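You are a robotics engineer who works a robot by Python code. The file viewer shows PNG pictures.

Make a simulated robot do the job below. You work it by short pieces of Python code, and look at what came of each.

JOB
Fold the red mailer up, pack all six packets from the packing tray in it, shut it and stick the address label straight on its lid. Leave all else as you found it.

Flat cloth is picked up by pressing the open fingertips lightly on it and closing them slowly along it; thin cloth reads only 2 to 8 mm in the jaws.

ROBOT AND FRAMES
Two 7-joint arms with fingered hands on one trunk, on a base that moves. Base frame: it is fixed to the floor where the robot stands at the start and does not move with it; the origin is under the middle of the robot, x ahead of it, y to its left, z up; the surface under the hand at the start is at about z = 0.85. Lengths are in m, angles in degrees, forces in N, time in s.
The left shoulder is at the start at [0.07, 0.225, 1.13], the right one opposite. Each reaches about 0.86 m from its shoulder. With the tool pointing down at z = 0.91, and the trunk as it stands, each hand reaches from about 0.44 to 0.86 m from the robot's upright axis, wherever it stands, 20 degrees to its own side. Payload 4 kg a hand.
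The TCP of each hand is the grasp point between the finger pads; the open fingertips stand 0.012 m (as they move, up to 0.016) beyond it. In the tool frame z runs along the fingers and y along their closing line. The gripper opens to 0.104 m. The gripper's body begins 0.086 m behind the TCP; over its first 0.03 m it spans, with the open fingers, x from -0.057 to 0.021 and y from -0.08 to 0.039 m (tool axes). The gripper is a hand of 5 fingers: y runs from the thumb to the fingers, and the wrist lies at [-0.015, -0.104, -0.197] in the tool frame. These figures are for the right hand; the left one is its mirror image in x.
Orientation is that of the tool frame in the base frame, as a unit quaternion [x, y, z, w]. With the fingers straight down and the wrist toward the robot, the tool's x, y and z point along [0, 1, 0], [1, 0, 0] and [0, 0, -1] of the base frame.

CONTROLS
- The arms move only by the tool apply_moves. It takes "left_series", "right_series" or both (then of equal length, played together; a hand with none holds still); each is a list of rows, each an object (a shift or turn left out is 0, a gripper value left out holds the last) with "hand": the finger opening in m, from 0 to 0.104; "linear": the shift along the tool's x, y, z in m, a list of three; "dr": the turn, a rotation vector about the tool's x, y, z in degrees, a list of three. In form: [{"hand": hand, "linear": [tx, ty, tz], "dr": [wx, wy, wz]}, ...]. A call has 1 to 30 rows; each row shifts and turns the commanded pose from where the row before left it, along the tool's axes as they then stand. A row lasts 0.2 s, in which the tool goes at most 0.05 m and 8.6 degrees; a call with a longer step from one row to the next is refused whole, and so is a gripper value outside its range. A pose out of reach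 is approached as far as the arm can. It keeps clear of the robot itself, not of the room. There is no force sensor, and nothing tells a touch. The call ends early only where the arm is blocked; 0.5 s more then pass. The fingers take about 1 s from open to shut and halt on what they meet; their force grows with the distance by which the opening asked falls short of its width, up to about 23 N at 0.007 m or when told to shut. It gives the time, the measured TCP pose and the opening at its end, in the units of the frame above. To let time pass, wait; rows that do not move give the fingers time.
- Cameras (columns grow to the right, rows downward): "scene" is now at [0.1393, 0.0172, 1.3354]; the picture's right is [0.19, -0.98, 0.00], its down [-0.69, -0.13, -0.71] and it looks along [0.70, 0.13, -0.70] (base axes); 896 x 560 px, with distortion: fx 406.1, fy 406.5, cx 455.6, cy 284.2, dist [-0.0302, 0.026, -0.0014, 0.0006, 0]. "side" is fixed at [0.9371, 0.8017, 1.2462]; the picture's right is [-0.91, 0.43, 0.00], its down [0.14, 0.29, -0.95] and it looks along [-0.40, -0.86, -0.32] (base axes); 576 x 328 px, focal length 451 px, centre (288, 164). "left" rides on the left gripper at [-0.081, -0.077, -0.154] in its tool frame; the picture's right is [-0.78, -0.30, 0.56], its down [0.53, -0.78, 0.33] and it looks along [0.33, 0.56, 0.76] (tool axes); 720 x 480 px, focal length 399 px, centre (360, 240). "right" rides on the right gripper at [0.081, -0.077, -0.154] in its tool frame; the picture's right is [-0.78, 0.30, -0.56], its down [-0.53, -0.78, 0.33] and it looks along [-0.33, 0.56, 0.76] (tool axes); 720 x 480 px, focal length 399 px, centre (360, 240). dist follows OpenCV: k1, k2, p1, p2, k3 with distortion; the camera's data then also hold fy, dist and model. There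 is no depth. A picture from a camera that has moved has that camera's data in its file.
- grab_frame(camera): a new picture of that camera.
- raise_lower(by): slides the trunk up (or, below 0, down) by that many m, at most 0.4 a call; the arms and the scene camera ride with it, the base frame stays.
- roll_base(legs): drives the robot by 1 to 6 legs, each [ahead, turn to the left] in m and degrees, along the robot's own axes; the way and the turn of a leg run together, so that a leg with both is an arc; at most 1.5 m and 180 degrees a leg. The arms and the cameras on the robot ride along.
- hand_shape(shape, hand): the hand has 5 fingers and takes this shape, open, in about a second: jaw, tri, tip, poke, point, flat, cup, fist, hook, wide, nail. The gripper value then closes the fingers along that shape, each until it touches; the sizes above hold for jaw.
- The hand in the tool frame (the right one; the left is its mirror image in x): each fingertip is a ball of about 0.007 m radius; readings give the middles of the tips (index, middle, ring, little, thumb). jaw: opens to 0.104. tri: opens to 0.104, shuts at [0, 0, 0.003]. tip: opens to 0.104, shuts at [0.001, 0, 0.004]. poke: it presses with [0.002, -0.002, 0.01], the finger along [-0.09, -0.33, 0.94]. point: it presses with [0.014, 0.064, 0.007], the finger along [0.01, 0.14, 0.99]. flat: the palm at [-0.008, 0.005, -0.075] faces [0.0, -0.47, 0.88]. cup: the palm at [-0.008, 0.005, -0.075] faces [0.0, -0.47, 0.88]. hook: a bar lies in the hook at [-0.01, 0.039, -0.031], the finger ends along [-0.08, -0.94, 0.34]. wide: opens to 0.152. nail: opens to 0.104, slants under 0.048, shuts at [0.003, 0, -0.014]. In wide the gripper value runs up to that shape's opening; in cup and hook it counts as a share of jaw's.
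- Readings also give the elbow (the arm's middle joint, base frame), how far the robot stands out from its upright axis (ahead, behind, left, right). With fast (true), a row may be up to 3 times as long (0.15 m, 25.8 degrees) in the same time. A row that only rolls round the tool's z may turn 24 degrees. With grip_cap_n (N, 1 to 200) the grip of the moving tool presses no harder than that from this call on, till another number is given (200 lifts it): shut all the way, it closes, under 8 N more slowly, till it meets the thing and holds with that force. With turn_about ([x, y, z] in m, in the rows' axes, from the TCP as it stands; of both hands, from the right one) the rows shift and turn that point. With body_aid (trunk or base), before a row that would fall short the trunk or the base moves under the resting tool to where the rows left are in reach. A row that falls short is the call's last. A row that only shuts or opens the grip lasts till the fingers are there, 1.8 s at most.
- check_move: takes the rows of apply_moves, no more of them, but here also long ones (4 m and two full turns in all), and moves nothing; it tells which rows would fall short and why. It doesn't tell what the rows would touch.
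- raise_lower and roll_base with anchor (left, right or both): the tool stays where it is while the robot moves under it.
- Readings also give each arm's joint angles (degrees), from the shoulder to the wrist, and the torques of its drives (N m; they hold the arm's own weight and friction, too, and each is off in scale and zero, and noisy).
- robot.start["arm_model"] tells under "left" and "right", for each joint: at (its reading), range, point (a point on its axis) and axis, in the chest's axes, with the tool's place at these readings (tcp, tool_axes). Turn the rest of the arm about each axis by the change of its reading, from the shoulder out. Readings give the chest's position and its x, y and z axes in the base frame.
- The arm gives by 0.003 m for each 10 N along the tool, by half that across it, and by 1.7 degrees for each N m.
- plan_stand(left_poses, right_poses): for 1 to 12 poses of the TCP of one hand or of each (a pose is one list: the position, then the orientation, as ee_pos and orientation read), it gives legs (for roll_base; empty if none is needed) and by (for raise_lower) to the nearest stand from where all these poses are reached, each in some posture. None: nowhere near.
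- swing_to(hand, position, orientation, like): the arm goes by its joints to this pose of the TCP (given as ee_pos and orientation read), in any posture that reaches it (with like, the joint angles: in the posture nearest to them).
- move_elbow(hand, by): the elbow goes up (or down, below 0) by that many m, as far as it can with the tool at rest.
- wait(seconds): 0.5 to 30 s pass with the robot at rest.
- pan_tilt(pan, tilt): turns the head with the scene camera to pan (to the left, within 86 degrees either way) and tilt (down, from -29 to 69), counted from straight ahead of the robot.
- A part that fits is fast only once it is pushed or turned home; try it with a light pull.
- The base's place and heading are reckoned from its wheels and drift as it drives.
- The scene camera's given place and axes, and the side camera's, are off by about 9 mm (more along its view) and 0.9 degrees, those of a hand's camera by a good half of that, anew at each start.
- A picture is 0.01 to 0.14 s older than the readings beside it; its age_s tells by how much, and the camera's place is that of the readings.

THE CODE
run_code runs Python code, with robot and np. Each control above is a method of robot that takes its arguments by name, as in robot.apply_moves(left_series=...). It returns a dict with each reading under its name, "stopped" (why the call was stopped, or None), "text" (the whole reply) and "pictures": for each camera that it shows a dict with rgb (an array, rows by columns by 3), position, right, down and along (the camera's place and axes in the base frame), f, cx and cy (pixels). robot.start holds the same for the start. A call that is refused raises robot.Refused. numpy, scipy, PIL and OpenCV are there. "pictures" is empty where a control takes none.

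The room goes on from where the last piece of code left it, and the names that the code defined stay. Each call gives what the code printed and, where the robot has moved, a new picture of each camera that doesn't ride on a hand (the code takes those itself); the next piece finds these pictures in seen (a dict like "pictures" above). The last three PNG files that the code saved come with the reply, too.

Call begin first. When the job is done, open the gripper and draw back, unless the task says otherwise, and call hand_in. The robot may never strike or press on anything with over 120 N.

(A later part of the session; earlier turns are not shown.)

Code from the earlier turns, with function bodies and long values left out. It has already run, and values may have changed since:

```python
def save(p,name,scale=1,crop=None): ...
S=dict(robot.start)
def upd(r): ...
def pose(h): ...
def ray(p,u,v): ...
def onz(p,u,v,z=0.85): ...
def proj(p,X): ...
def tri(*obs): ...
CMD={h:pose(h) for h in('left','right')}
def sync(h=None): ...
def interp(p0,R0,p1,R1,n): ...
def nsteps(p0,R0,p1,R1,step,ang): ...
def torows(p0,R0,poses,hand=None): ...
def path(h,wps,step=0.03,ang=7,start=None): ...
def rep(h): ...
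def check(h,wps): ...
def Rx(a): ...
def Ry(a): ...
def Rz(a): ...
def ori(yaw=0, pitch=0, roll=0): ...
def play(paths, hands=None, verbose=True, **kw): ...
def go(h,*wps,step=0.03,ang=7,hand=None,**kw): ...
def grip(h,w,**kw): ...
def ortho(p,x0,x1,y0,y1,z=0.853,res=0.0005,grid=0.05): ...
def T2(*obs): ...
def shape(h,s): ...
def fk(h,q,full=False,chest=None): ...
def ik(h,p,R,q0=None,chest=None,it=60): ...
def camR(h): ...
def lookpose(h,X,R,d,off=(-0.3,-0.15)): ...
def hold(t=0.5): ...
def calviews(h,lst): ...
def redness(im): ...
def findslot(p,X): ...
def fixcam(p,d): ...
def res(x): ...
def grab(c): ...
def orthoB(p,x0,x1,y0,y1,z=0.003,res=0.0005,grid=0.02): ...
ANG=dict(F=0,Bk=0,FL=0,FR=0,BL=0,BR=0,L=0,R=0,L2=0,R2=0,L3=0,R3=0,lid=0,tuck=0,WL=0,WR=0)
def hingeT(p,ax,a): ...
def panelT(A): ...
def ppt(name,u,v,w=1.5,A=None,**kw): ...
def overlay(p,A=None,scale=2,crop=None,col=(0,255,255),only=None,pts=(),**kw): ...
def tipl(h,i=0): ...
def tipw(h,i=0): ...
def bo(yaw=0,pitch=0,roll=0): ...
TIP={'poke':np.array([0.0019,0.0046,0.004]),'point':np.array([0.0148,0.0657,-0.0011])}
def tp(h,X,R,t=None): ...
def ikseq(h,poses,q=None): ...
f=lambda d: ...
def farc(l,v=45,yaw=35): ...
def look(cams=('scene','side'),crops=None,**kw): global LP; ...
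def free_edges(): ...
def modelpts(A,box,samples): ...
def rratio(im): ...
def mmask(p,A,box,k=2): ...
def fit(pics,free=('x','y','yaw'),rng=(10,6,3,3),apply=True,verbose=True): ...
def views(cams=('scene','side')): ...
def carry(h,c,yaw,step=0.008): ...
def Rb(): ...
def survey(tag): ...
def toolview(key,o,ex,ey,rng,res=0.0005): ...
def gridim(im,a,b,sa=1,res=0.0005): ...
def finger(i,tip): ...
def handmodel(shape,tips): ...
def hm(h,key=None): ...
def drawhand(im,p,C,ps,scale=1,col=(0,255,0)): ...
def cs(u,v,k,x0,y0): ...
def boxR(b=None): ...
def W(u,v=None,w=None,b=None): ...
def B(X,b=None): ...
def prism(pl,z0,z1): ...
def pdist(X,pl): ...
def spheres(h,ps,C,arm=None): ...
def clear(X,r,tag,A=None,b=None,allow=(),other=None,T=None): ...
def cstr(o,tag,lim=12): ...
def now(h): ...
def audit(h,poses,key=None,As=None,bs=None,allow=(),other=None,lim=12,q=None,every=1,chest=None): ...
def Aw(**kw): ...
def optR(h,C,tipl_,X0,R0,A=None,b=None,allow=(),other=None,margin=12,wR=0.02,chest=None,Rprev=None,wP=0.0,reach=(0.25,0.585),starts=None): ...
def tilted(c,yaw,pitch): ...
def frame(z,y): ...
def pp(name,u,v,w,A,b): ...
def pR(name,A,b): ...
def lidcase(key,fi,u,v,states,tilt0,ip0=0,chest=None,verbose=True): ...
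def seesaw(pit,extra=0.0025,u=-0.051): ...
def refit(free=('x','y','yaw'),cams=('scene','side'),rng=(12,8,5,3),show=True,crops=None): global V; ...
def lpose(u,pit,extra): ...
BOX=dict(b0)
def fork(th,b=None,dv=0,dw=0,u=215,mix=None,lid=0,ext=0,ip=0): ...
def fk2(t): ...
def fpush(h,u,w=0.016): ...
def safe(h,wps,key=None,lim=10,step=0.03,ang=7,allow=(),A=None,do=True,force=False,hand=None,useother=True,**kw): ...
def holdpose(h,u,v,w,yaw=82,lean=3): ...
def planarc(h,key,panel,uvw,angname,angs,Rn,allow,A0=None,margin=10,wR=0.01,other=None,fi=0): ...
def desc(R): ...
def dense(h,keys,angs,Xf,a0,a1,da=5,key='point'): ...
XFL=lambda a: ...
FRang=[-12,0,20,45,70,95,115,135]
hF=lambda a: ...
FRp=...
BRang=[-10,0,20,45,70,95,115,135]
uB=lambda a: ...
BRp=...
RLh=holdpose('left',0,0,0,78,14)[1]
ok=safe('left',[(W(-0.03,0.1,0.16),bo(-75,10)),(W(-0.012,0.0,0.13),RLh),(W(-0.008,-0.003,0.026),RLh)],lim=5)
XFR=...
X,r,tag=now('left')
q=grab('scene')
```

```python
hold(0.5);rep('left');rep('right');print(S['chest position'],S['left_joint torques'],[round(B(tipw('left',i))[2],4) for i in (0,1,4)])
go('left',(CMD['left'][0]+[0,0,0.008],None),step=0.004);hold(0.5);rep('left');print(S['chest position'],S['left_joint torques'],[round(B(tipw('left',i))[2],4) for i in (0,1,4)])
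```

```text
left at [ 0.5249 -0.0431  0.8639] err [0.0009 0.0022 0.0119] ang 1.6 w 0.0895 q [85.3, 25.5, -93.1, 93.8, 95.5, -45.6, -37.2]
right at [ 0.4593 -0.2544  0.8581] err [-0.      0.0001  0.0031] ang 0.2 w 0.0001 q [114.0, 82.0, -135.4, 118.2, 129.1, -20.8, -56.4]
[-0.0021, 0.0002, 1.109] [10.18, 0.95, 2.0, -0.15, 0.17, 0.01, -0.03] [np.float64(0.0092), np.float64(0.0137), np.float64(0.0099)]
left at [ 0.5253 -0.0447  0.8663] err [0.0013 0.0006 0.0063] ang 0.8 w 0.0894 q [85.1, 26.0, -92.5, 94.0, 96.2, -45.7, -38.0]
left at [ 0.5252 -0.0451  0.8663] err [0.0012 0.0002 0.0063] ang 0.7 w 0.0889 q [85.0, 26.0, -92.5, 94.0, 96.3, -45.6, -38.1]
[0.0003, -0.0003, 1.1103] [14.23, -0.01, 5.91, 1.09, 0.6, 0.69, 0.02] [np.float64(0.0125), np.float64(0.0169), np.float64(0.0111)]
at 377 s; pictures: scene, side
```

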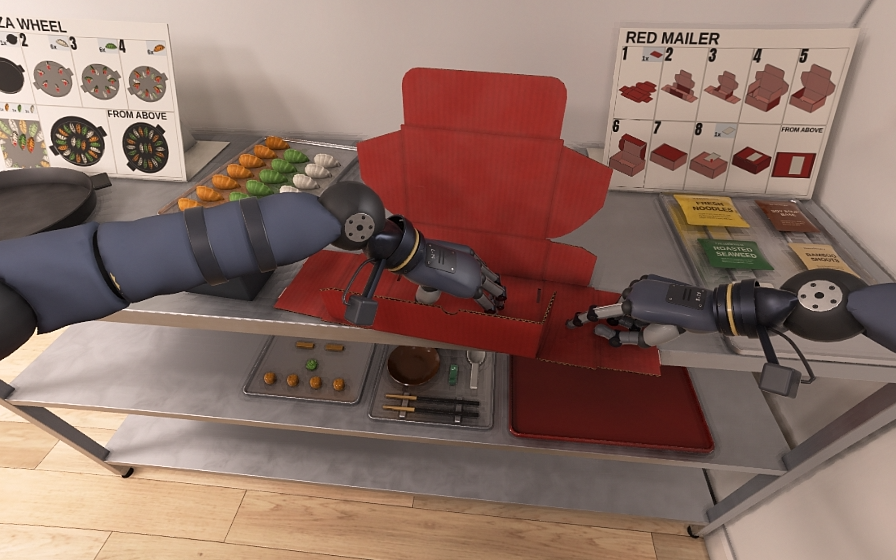

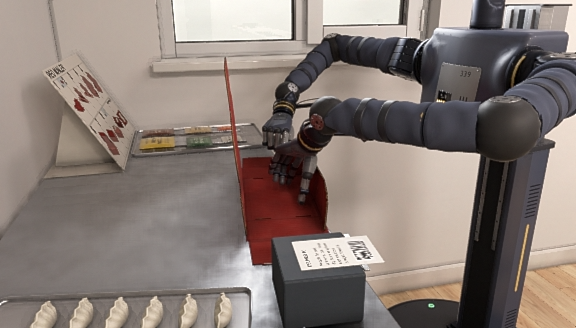

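```python
def resync():
    hold(0.5);sync()
go('left',(CMD['left'][0]+[0,0,0.012],None),step=0.005)
go('left',holdpose('left',-0.008,0.022,0.025,82,0),step=0.01,ang=4)
resync();ANG['FR']=78;ANG['F']=89
refit(('x','y','yaw','F','Bk'),('scene','side','right'),show=False)
print(S['left_joint torques'])
go('left',holdpose('left',-0.008,0.022,0.001,82,0),step=0.005);print(S['left_joint torques'],[round(B(tipw('left',i))[2],4) for i in (0,1,4)])
XFR=lambda a: pp('FR',-76.5-hF(a),-173,-7,Aw(FR=a,F=90),BOX)
go('right',*dense('right',FRp,FRang,XFR,70,134),step=0.012,ang=6)
V1=views(('scene',))
go('right',*dense('right',FRp,FRang,XFR,130,70,da=10),step=0.012,ang=6)
ANG['FR']=132;fit(V1);save(overlay(V1[0],scale=4,crop=(420,230,680,390)),'c.png')
ANG['FR']=95;refit(('x','y','yaw'),('scene','right'),crops={'scene':(380,200,700,400)})
```

```text
left at [ 0.5222 -0.0455  0.8736] err [-0.0018 -0.0002  0.0016] ang 0.2 w 0.0898 q [85.3, 26.3, -91.6, 94.6, 96.9, -46.0, -37.7]
left at [ 0.5563 -0.0345  0.8766] err [-0.0002 -0.002   0.0016] ang 0.2 w 0.0898 q [83.7, 17.3, -87.4, 70.9, 113.1, -64.4, -53.5]
fit n [166, 167, 103] med 0.48 c [ 0.5575 -0.0564  0.85  ] yaw -17.76 {'F': np.float64(88.0), 'Bk': np.float64(84.4)}
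[19.88, 1.22, 7.43, 1.06, 0.62, 0.37, -0.14]
left at [ 0.5566 -0.0334  0.8636] err [ 0.     -0.0004  0.0126] ang 1.2 w 0.0892 q [81.5, 17.6, -86.8, 70.5, 112.3, -63.0, -55.1]
[10.01, 1.25, 0.11, -0.53, -1.43, -0.11, -0.39] [np.float64(0.01), np.float64(0.0114), np.float64(0.0099)]
right at [ 0.5057 -0.1864  0.8568] err [ 0.0003 -0.0005  0.0011] ang 0.5 w 0.0961 q [88.3, 62.5, -106.8, 97.6, 146.3, -40.7, -76.6]
right at [ 0.4684 -0.2446  0.8537] err [ 0.0004 -0.002   0.0004] ang 0.7 w 0.0003 q [95.1, 80.1, -117.3, 116.7, 122.6, -19.6, -50.8]
fit n [167] med 0.27 c [ 0.5575 -0.0559  0.85  ] yaw -18.07 {}
fit n [165, 82] med 0.37 c [ 0.5575 -0.056   0.85  ] yaw -17.91 {}
at 389 s; pictures: scene, side, c.png, a.png, b.png
```

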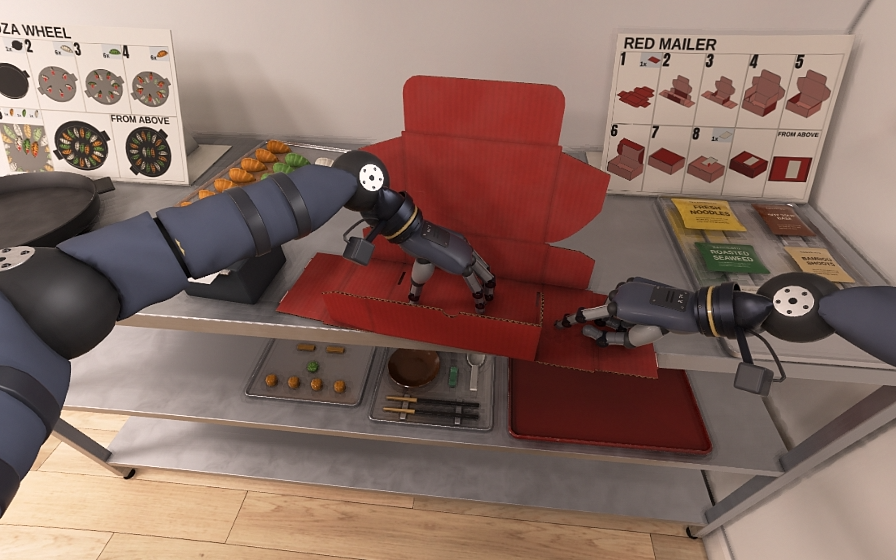

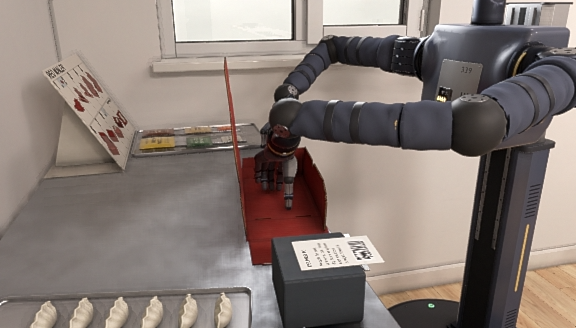

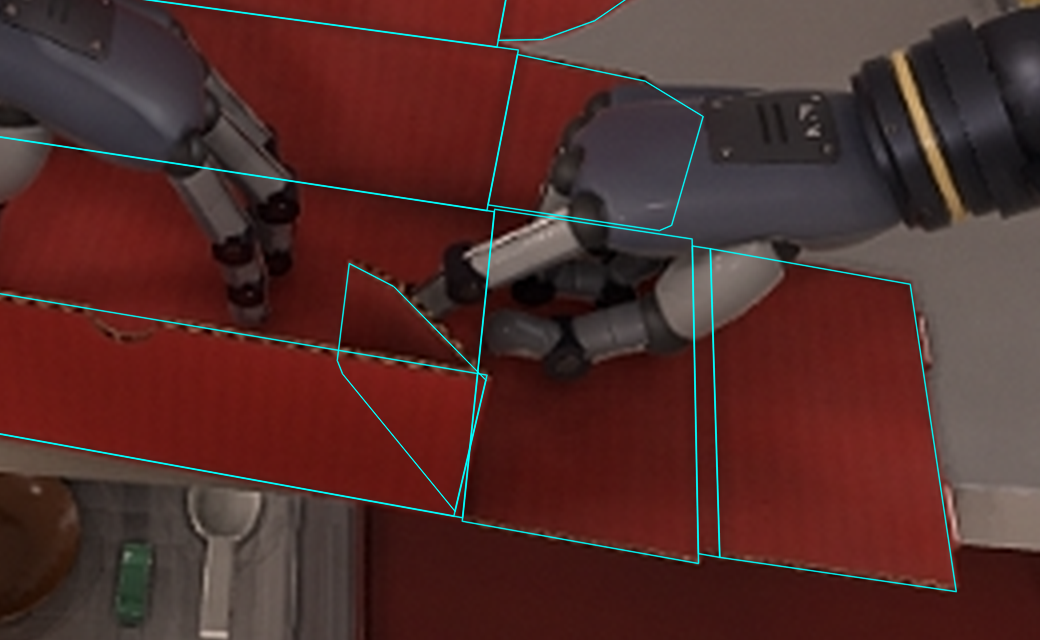

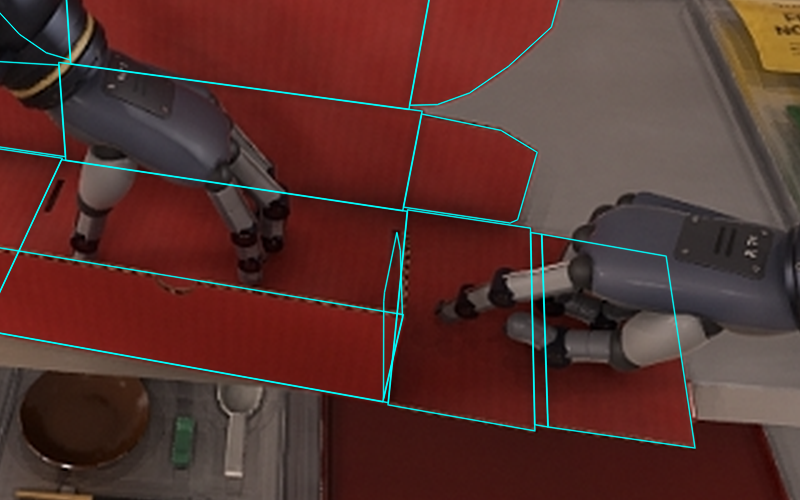

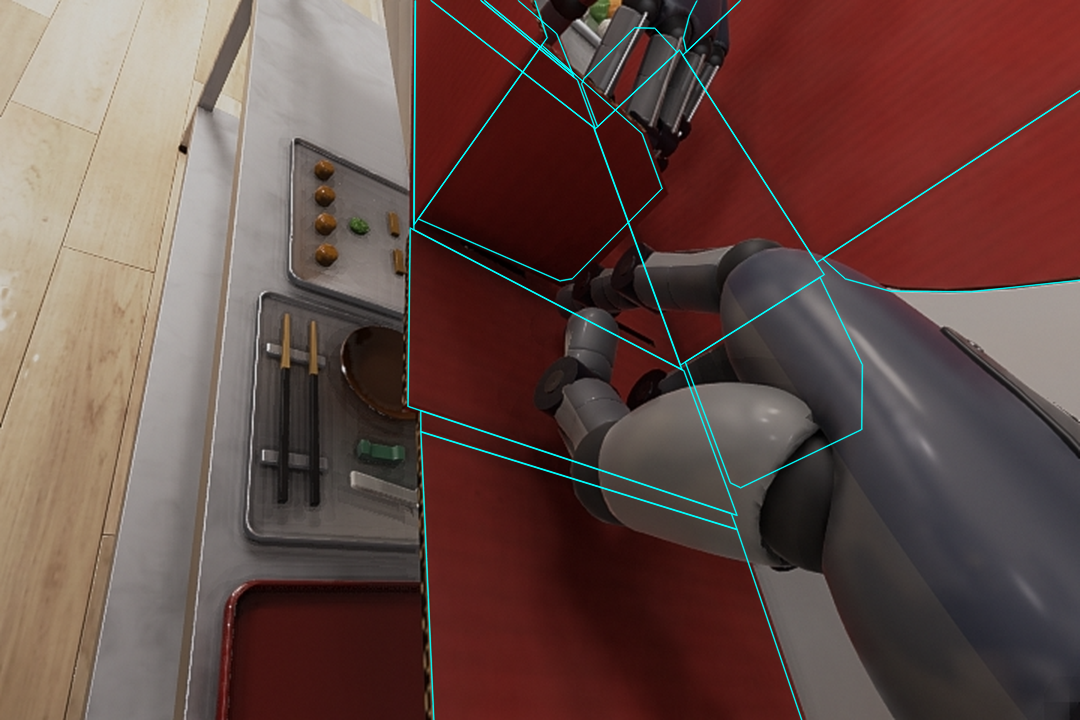

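```python
ANG['FR']=91
oth=now('left')[:2]
XBR=lambda a: pp('BR',*uB(a),Aw(BR=a,Bk=86),BOX)
arcp=dense('right',BRp,BRang,XBR,-12,135,da=12)
audit('right',arcp,As=[Aw(BR=a,Bk=86) for a in np.linspace(-12,135,len(arcp))],other=oth,lim=14)
pre=arcp[0]
out=(pre[0]+boxR()@[0.003,-0.03,0.005],pre[1])
wps=[(CMD['right'][0]+boxR()@[0,-0.05,0.035],None),(out[0]+boxR()@[-0.06,-0.01,0.01],pre[1]),out,pre]
print(check('right',wps+arcp)[:300])
safe('right',wps,lim=5)
print(S['right_elbow'])
```

```text
0 [ 0.581 -0.314  0.887]  [  99   40 -116   53  135  -80  -48] BR/idx:-0
1 [ 0.568 -0.313  0.886]  [  99   43 -116   57  136  -79  -47] BR/idx:-0
2 [ 0.555 -0.309  0.881]  [  98   48 -115   64  137  -74  -48] BR/idx:-0 R/idx:13
3 [ 0.544 -0.303  0.875]  [  97   53 -113   70  139  -69  -50] BR/idx:-0 R/idx:14
4 [ 0.535 -0.294  0.87 ]  [  96   58 -111   77  140  -62  -52] BR/idx:0
5 [ 0.529 -0.284  0.866]  [  93   63 -110   83  142  -56  -56] BR/idx:0
6 [ 0.524 -0.274  0.865]  [  92   66 -109   89  141  -49  -58] BR/idx:0
7 [ 0.521 -0.262  0.863]  [  91   68 -108   94  141  -42  -60] BR/idx:0
8 [ 0.52  -0.251  0.864]  [  91   69 -108   98  139  -38  -60] BR/idx:0
9 [ 0.521 -0.24   0.865]  [  91   69 -109  100  137  -34  -59] BR/idx:0
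10 [ 0.524 -0.229  0.865]  [  92   68 -110  102  135  -30  -58] BR/idx:0
11 [ 0.53  -0.219  0.864]  [  92   67 -110  103  133  -27  -56] BR/idx:0
12 [ 0.536 -0.209  0.863]  [  92   66 -111  104  131  -23  -55] BR/idx:0
13 [ 0.544 -0.201  0.862]  [  92   65 -112  105  129  -18  -53] BR/idx:0 WR/litP:9
every row is in reach
right fingertips at the last pose, as now bent (base frame): [[0.563, -0.142, 0.882], [0.535, -0.227, 0.914], [0.545, -0.238, 0.919], [0.554, -0.246, 0.923], [0.537, -0.173, 0.897]]
right clear: BR/idx:12@0.96 table/idx:14@0.96 
right at [ 0.5823 -0.3157  0.8888] err [ 0.0014 -0.0019  0.0018] ang 0.3 w 0.0003 q [97.9, 40.2, -114.0, 52.4, 133.0, -81.1, -46.9]
[0.3307, -0.4243, 1.1438]
at 392 s; pictures: scene, side
```

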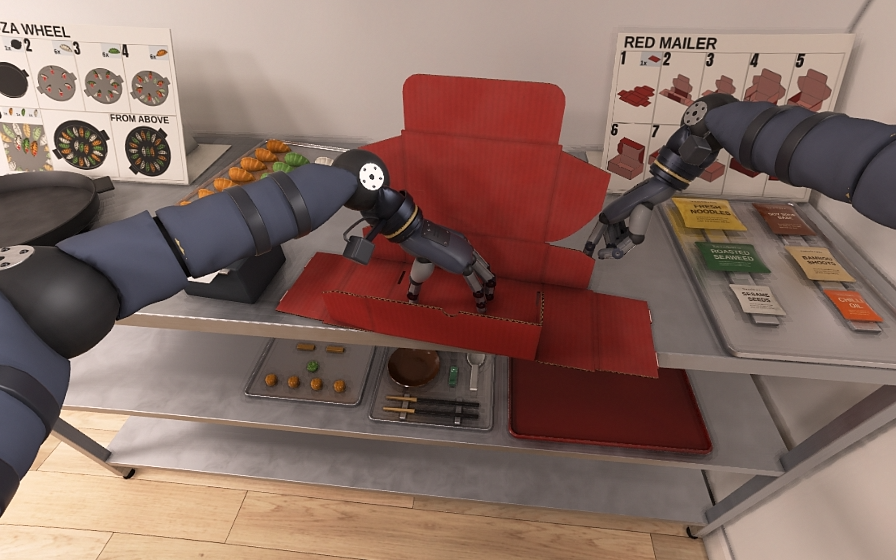

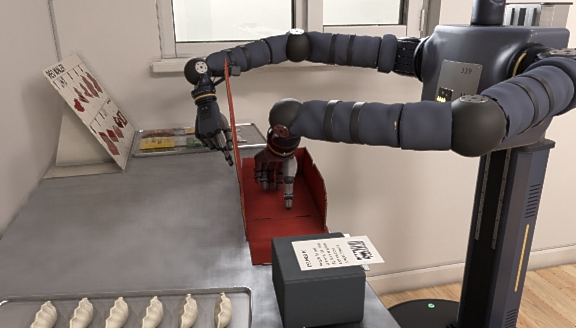

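```python
go('right',*dense('right',BRp,BRang,XBR,-10,70),step=0.01,ang=5)
ANG['BR']=68;refit(('x','y','yaw','Bk','lid'),('scene','side','right'),crops={'scene':(380,200,700,400)})
```

```text
right at [ 0.5198 -0.2639  0.8646] err [-0.0005 -0.0045  0.0018] ang 0.5 w 0.0962 q [87.5, 69.4, -103.5, 95.1, 138.0, -42.0, -58.8]
fit n [164, 175, 50] med 0.94 c [ 0.5574 -0.0559  0.85  ] yaw -17.73 {'Bk': np.float64(94.5), 'lid': np.float64(-8.2)}
at 396 s; pictures: scene, side, a.png, b.png, c.png
```

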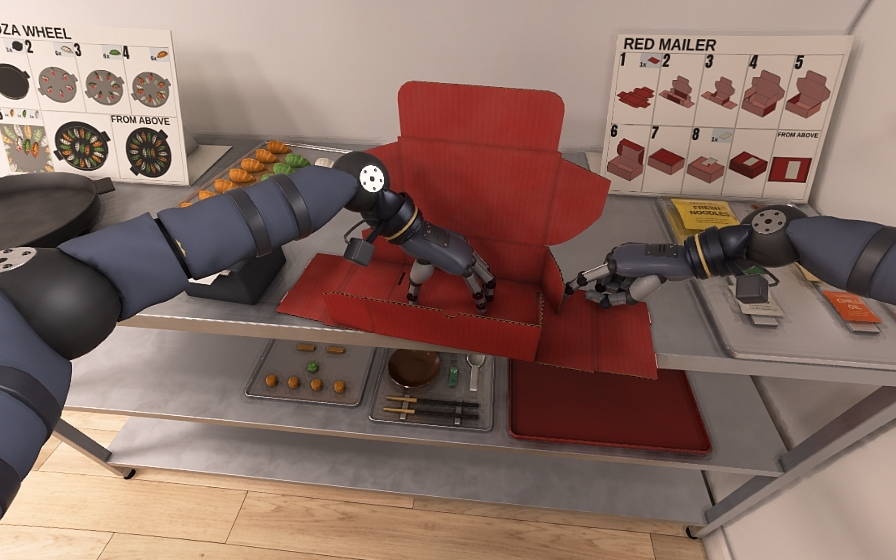

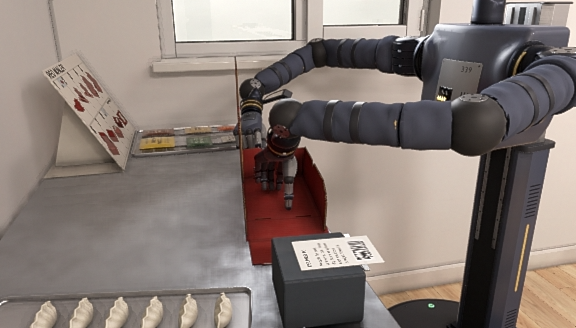

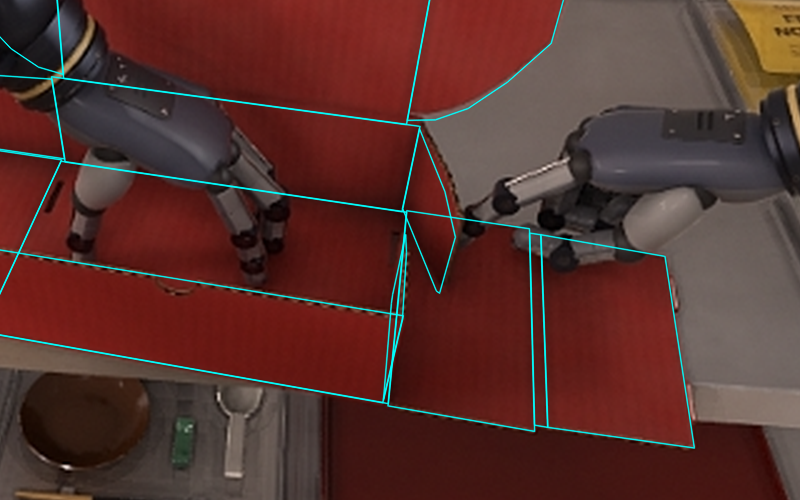

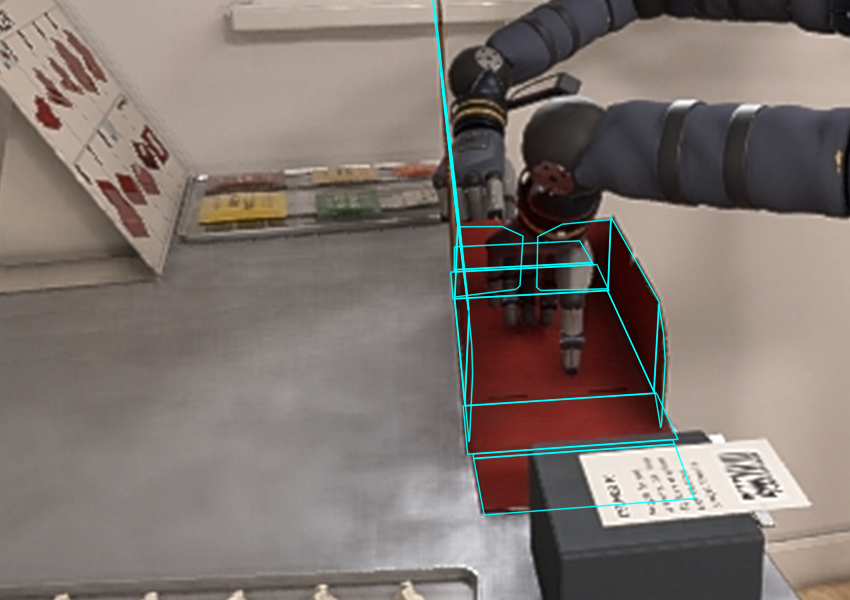

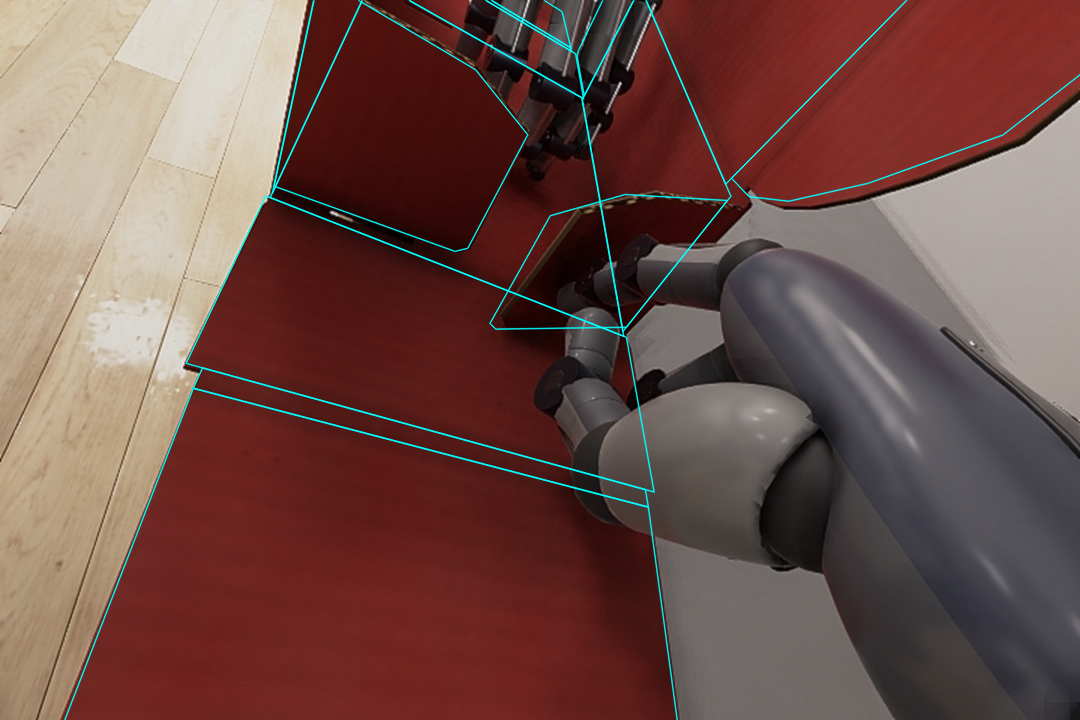

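```python
ANG.update(Bk=89,lid=0)
XBR=lambda a: pp('BR',*uB(a),Aw(BR=a,Bk=89),BOX)
go('right',*dense('right',BRp,BRang,XBR,70,135),step=0.012,ang=6)
V1=views(('scene',))
go('right',*dense('right',BRp,BRang,XBR,130,70,da=10),step=0.012,ang=6)
ANG['BR']=132;fit(V1);save(overlay(V1[0],scale=4,crop=(420,200,680,390)),'c.png')
ANG['BR']=91;refit(('x','y','yaw','Bk'),('scene','right'),crops={'scene':(380,200,700,400)})
```

```text
right at [ 0.5417 -0.2031  0.859 ] err [-0.0006 -0.0026 -0.0003] ang 0.5 w 0.0962 q [89.0, 66.0, -108.9, 105.0, 125.0, -18.9, -50.9]
right at [ 0.5208 -0.2621  0.859 ] err [ 0.0016 -0.0031 -0.0013] ang 0.5 w 0.0 q [85.2, 69.3, -101.9, 95.1, 137.7, -41.3, -59.3]
fit n [176] med 0.42 c [ 0.5577 -0.0557  0.85  ] yaw -18.02 {}
fit n [179, 57] med 0.53 c [ 0.5579 -0.0565  0.85  ] yaw -17.65 {'Bk': np.float64(87.7)}
at 402 s; pictures: scene, side, c.png, a.png, b.png
```

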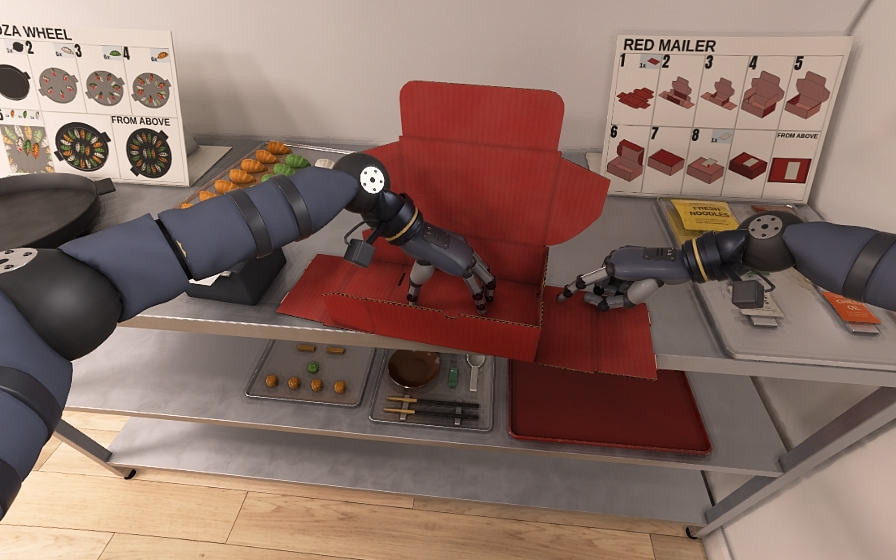

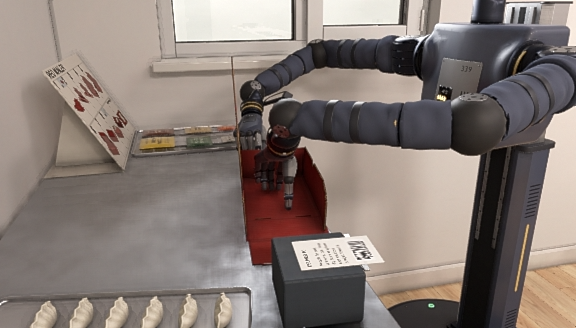

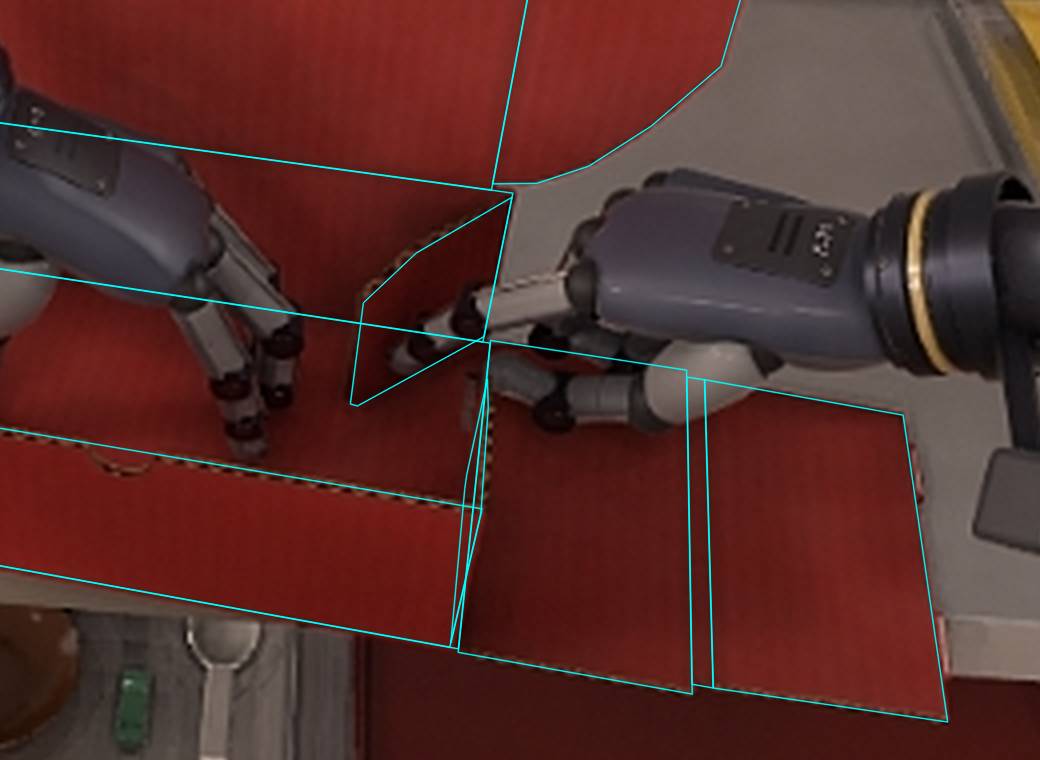

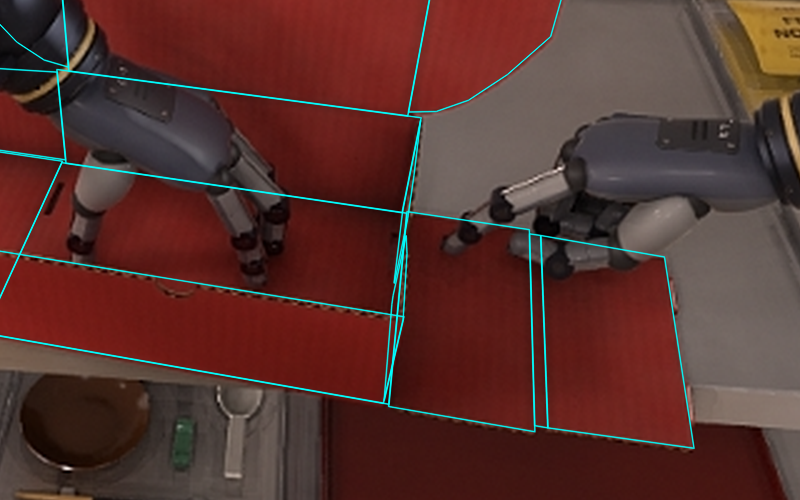

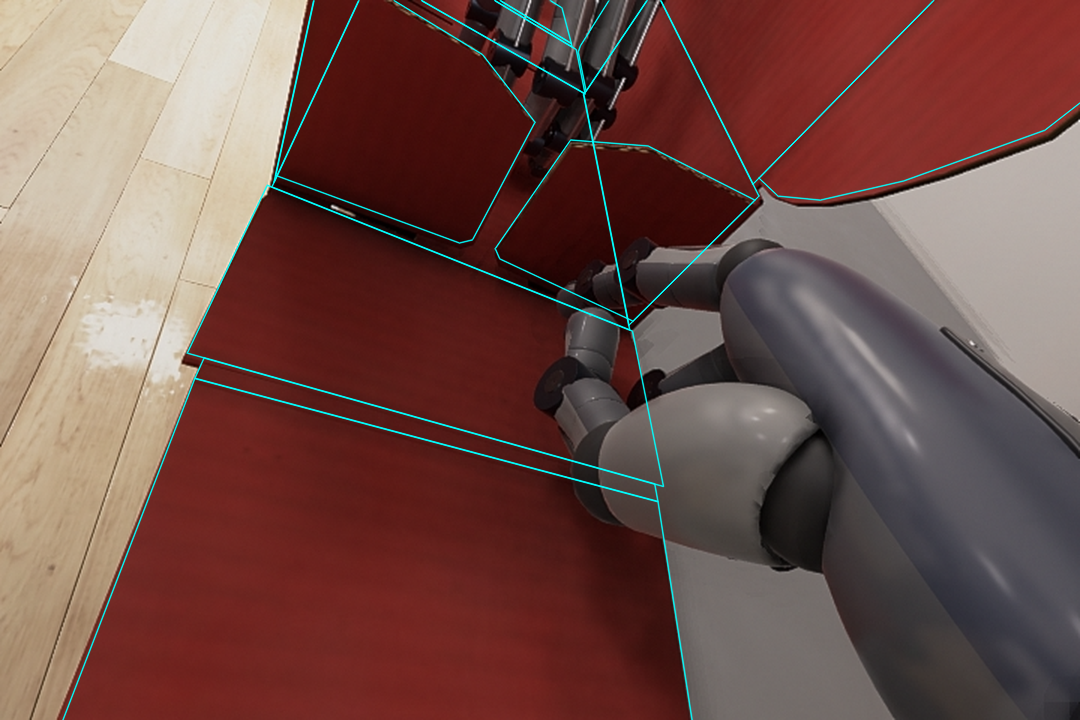

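```python
ANG.update(BR=89,FR=90)
oth=now('left')[:2]
Rang=[-12,0,15,30,50,70,90]
RRp,RRa=planarc('right','point','R',(-62,-183,-7),'R',Rang,lambda a: bo(np.interp(a,[0,90],[35,65]),np.interp(a,[0,90],[60,35])),[('R',[0])],other=oth,margin=9,wR=0.02)
XR=lambda a: pp('R',-62,-183,-7,Aw(R=a),BOX)
arcp=dense('right',RRp,Rang,XR,-12,90,da=10)
pre=arcp[0];out=(pre[0]+boxR()@[-0.035,0,0],pre[1])
wps=[(CMD['right'][0]+boxR()@[-0.03,-0.03,0.06],None),tp('right',W(-0.10,-0.19,0.07),bo(65,30)),tp('right',W(-0.11,-0.185,0.02),bo(50,48)),out,pre]
q=audit('right',path('right',wps,0.05,15),other=oth,lim=14,every=3)
audit('right',arcp,As=[Aw(R=a) for a in np.linspace(-12,90,len(arcp))],other=oth,lim=14,q=q);print([desc(p[1]) for p in RRp])
print(check('right',wps+arcp)[:300])
```

```text
0 [ 0.501 -0.27   0.89 ]  [  89   74 -102  100  136  -44  -55] 
3 [ 0.413 -0.265  0.899]  [  88   96 -106  126  132  -24  -58] 
5 [ 0.373 -0.246  0.856] IK 14 [ 112  112 -146  135  163   -7 -108] 
6 [ 0.369 -0.235  0.823] IK 67 [ 110  120 -146  137  163   -8 -111] 
8 [ 0.362 -0.235  0.821] IK 6 [  90   92 -137  143  156   31  -90] R/idx:14
9 [ 0.358 -0.236  0.82 ] IK 39 [  97   83 -146  143  163   42  -90] 
10 [ 0.392 -0.246  0.82 ] IK 42 [  99   81 -146  141  163   43  -88] R/idxP:-8 R3/ringP:-2 R2/idxP:-0 table/idx:14
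0 [ 0.392 -0.246  0.82 ] IK 42 [  99   81 -146  141  163   43  -88] R/idx:-6 R2/idx:4 R3/idx:11 table/idx:14
1 [ 0.434 -0.23   0.778]  [  52   49 -132  100   95  107  -41] R/idxP:-0 R2/idxP:1 R3/idxP:5
2 [ 0.454 -0.223  0.787]  [  41   42 -117   81   84  114  -32] R/idx:1 R2/idx:6 R3/idxP:11
3 [ 0.453 -0.222  0.797]  [  44   45 -119   84   82  110  -28] R/idx:1 R2/idx:7 R3/idx:11
4 [ 0.448 -0.222  0.807]  [  49   51 -123   92   80  102  -25] R/idx:1 R2/idx:7 R3/idx:11
5 [ 0.444 -0.221  0.818]  [  54   58 -126   99   79   93  -23] R/idx:1 R2/idx:7 R3/idx:11
6 [ 0.44  -0.22   0.828]  [  60   64 -129  106   79   83  -22] R/idx:1 R2/idx:7 R3/idx:11
7 [ 0.437 -0.218  0.839]  [  67   70 -131  113   78   71  -20] R/idx:1 R2/idx:7 R3/idx:11
8 [ 0.435 -0.215  0.849]  [  73   75 -132  118   78   59  -18] R/idx:1 R2/idx:7 R3/idx:12
9 [ 0.435 -0.211  0.858]  [  79   80 -132  122   77   46  -16] R/idx:1 R2/idx:8 R3/idx:12
10 [ 0.436 -0.206  0.866]  [  84   83 -130  125   77   33  -14] R/idx:1 R2/idx:8 R3/idx:13
11 [ 0.437 -0.201  0.873]  [  89   84 -128  127   78   22  -12] R/idx:1 FR/idx:4 R2/idx:8 F/idx:13 R3/idx:13
['yaw 40 pitch 10 xtilt -2', 'yaw 27 pitch 99 xtilt 1', 'yaw 37 pitch 96 xtilt 2', 'yaw 46 pitch 86 xtilt 2', 'yaw 53 pitch 70 xtilt 2', 'yaw 58 pitch 56 xtilt 2', 'yaw 62 pitch 44 xtilt 1']
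right hand would fall short: row 4 (row 4: joint 4 at its end (1 is at the shoulder); short by 0.005 m and 16.0 degrees; another posture of the arm reaches the last pose; with body_aid the robot looks for a place from which the rows are in reach)
right fingertips at the last pose, as now bent (base
at 402 s; pictures: scene, side
```

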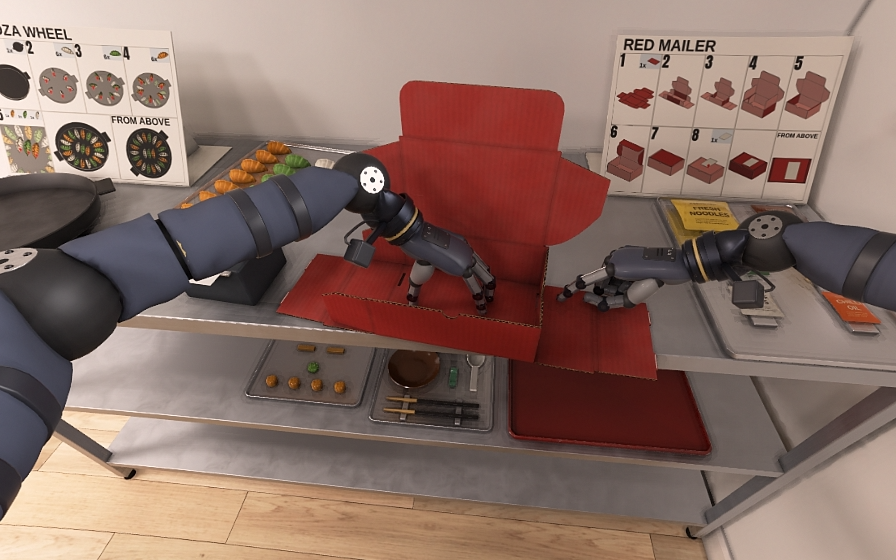

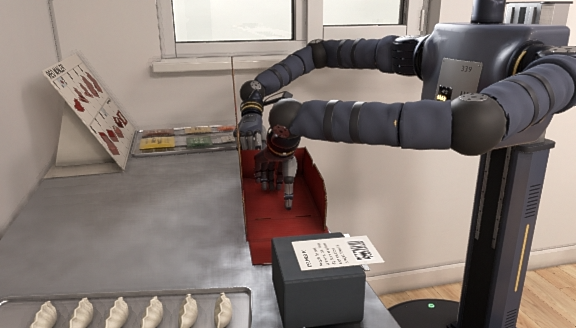

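```python
safe('right',[(CMD['right'][0]+boxR()@[-0.02,-0.04,0.05],None),tp('right',W(-0.09,-0.20,0.11),bo(72,25))],lim=5)
r_=upd(robot.move_elbow(hand='right',by=-0.2));rep('right');print(S['right_elbow'])
Rang=[-12,0,15,30,50,70,90]
RRp=[(None,bo(y,p)) for y,p in[(42,72),(42,72),(44,70),(48,66),(54,60),(58,52),(62,44)]]
XR=lambda a: pp('R',-67,-183,-7,Aw(R=a),BOX)
arcp=dense('right',RRp,Rang,XR,-14,90,da=10)
pre=arcp[0];out=(pre[0]+boxR()@[-0.03,0,0],pre[1])
wps=[tp('right',W(-0.10,-0.19,0.06),bo(65,45)),tp('right',W(-0.105,-0.185,0.015),bo(50,62)),out,pre]
q=audit('right',path('right',wps,0.05,15),other=oth,lim=14,every=2)
audit('right',arcp,As=[Aw(R=a) for a in np.linspace(-14,90,len(arcp))],other=oth,lim=14,q=q,every=2)
print(check('right',wps+arcp)[:300])
```

```text
right clear: sill/arm:14@0.93 
right at [ 0.3884 -0.2763  0.9338] err [-0.0012 -0.0011  0.0002] ang 0.4 w 0.0 q [88.6, 102.7, -97.8, 129.6, 131.3, -32.9, -55.5]
right at [ 0.3896 -0.2766  0.9328] err [-0.     -0.0014 -0.0008] ang 0.3 w 0.0 q [156.2, 120.7, -146.7, 129.6, 105.2, -59.5, -36.3]
[0.0227, -0.511, 0.9579]
0 [ 0.387 -0.263  0.899]  [ 136  119 -146  130  119  -36  -58] 
1 [ 0.385 -0.25   0.865] IK 18 [ 118  113 -146  129  163  -21 -106] 
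2 [ 0.384 -0.24   0.837] IK 63 [ 116  121 -146  133  163  -20 -111] 
3 [ 0.384 -0.229  0.809] IK 109 [ 115  130 -146  134  163  -22 -114] 
4 [ 0.399 -0.219  0.767] IK 169 [ 126  146 -146  128  144  -34 -100] 
5 [ 0.427 -0.228  0.767] IK 174 [ 132  146 -146  126  139  -35  -94] R/idxP:14
0 [ 0.427 -0.228  0.767] IK 174 [ 132  146 -146  126  139  -35  -94] R/idxP:-5 R2/idxP:-2 R3/idxP:2
1 [ 0.426 -0.231  0.778] IK 166 [ 132  146 -146  126  140  -35  -94] R/idxP:-3 R2/idxP:-1 R3/idxP:2
2 [ 0.426 -0.233  0.789] IK 156 [ 132  146 -146  127  139  -34  -93] R/idxP:-1 R2/idxP:0 R3/idxP:3
3 [ 0.425 -0.233  0.8  ] IK 146 [ 133  146 -146  128  138  -34  -91] R/idx:0 R2/idxP:2 R3/idxP:4
4 [ 0.425 -0.233  0.811] IK 132 [ 134  146 -146  128  134  -35  -87] R/idx:0 R2/idx:3 R3/idxP:5
5 [ 0.425 -0.231  0.823] IK 120 [ 136  146 -146  129  130  -36  -82] R/idx:1 R2/idx:4 R3/idxP:6
6 [ 0.425 -0.229  0.833] IK 109 [ 138  146 -146  130  125  -38  -76] R/idx:1 R2/idx:5 R3/idxP:8
7 [ 0.426 -0.224  0.843] IK 100 [ 140  146 -146  130  120  -40  -71] R/idx:1 R2/idx:6 R3/idxP:9
8 [ 0.427 -0.219  0.853] IK 92 [ 142  146 -146  132  114  -42  -64] R/idx:1 R2/idx:6 R3/idx:10
9 [ 0.429 -0.213  0.861] IK 88 [ 145  146 -146  133  108  -45  -57] R/idx:1 R2/idx:7 R3/idx:12
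10 [ 0.431 -0.207  0.868] IK 86 [ 147  146 -146  135  104  -48  -52] R/idx:1 R2/idx:8 R3/idx:13
11 [ 0.433 -0.199  0.873] IK 87 [ 150  146 -146  136  100  -52  -47] R/idx:1 FR/idx:4 R2/idx:8 F/idx:9 R3/idx:13
right hand would fall short: row 1, 2, 3, 4, 5, 6, 7, 8, 9, 10, 11, 12, 13, 14, 15, 16 (row 1: joint 3, 5 at its end (1 is at the shoulder); short by 0.011 m and 3.0 degrees; another posture of the arm reaches the last pose; with body_aid the robot looks for a place from which the rows are in reach)
at 406 s; pictures: scene, side
```

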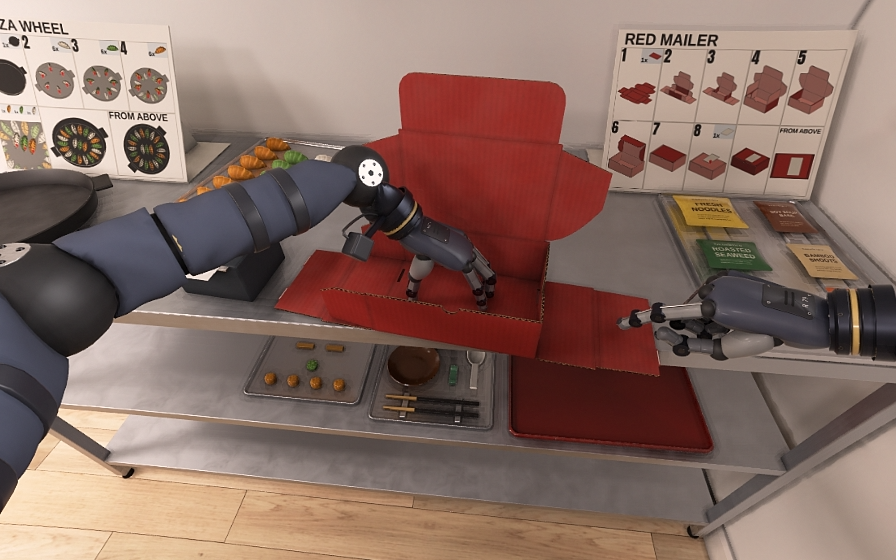

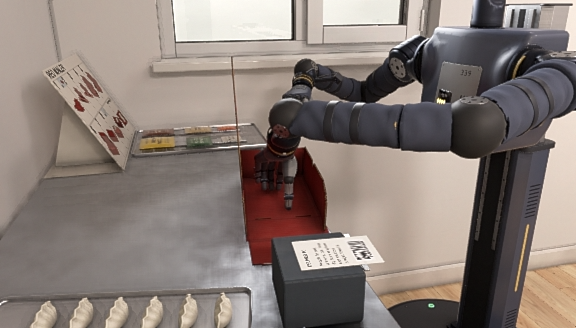

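```python
r_=upd(robot.move_elbow(hand='right',by=0.17));rep('right');print(S['right_elbow'])
safe('right',[(np.array([0.45,-0.33,1.0]),ori(45,20)),(np.array([0.57,-0.37,1.02]),ori(30,20))],lim=15)
print(S['right_elbow'])
```

```text
right at [ 0.3893 -0.2766  0.9327] err [-0.0003 -0.0014 -0.0009] ang 0.3 w 0.0 q [84.4, 102.2, -96.5, 129.2, 133.3, -31.0, -59.0]
[0.0204, -0.5514, 1.127]
right clear: sill/arm:14@0.00 
  NOT MOVED
[0.0204, -0.5514, 1.127]
at 408 s; pictures: scene, side
```

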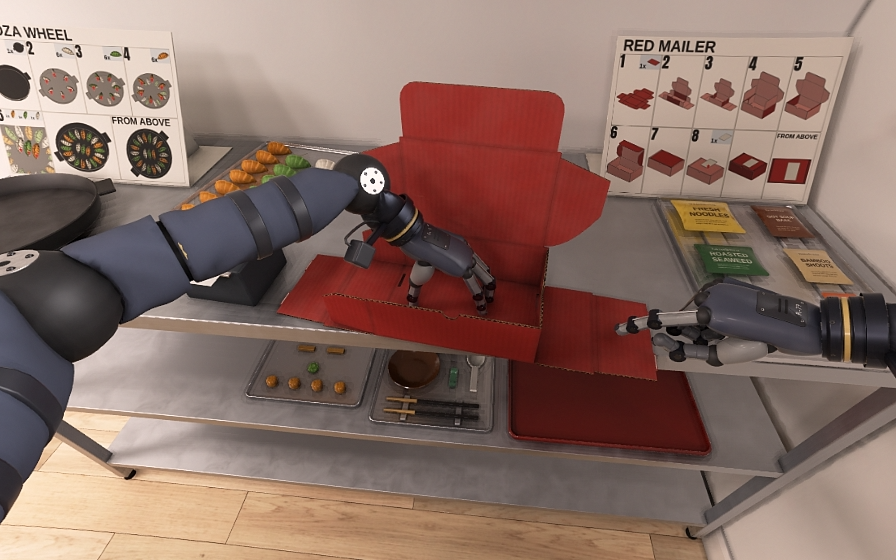

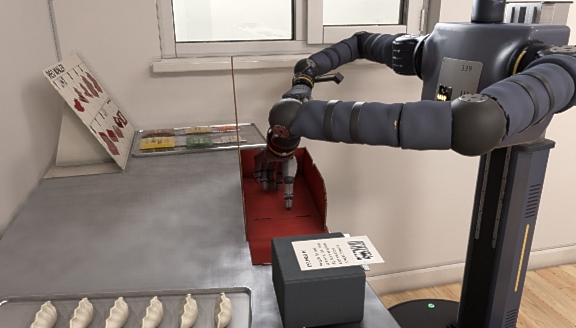

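```python
safe('right',[(np.array([0.47,-0.33,1.0]),ori(45,20)),(np.array([0.59,-0.37,1.02]),ori(30,20))],lim=10)
print(S['right_elbow'])
if S['right_joint angles'][1]<85:
    r_=upd(robot.move_elbow(hand='right',by=-0.15));rep('right');print(S['right_elbow'])
upd(robot.pan_tilt(pan=-75,tilt=25));PW=grab('scene');save(PW,'a.png',1.5)
upd(robot.pan_tilt(pan=-5,tilt=45))
```

```text
right clear: sill/arm:14@0.00 
right at [ 0.5922 -0.3709  1.0204] err [ 0.0022 -0.0009  0.0004] ang 0.6 w 0.0 q [87.1, 77.4, -77.9, 95.9, 103.7, -44.1, -16.0]
[0.1635, -0.5451, 1.1202]
right at [ 0.5919 -0.3711  1.0208] err [ 0.0019 -0.0011  0.0008] ang 0.5 w 0.0 q [39.5, 51.6, -2.3, 96.1, 74.9, -76.8, -16.6]
[0.2158, -0.4839, 0.974]
at 417 s; pictures: scene, side, a.png
```

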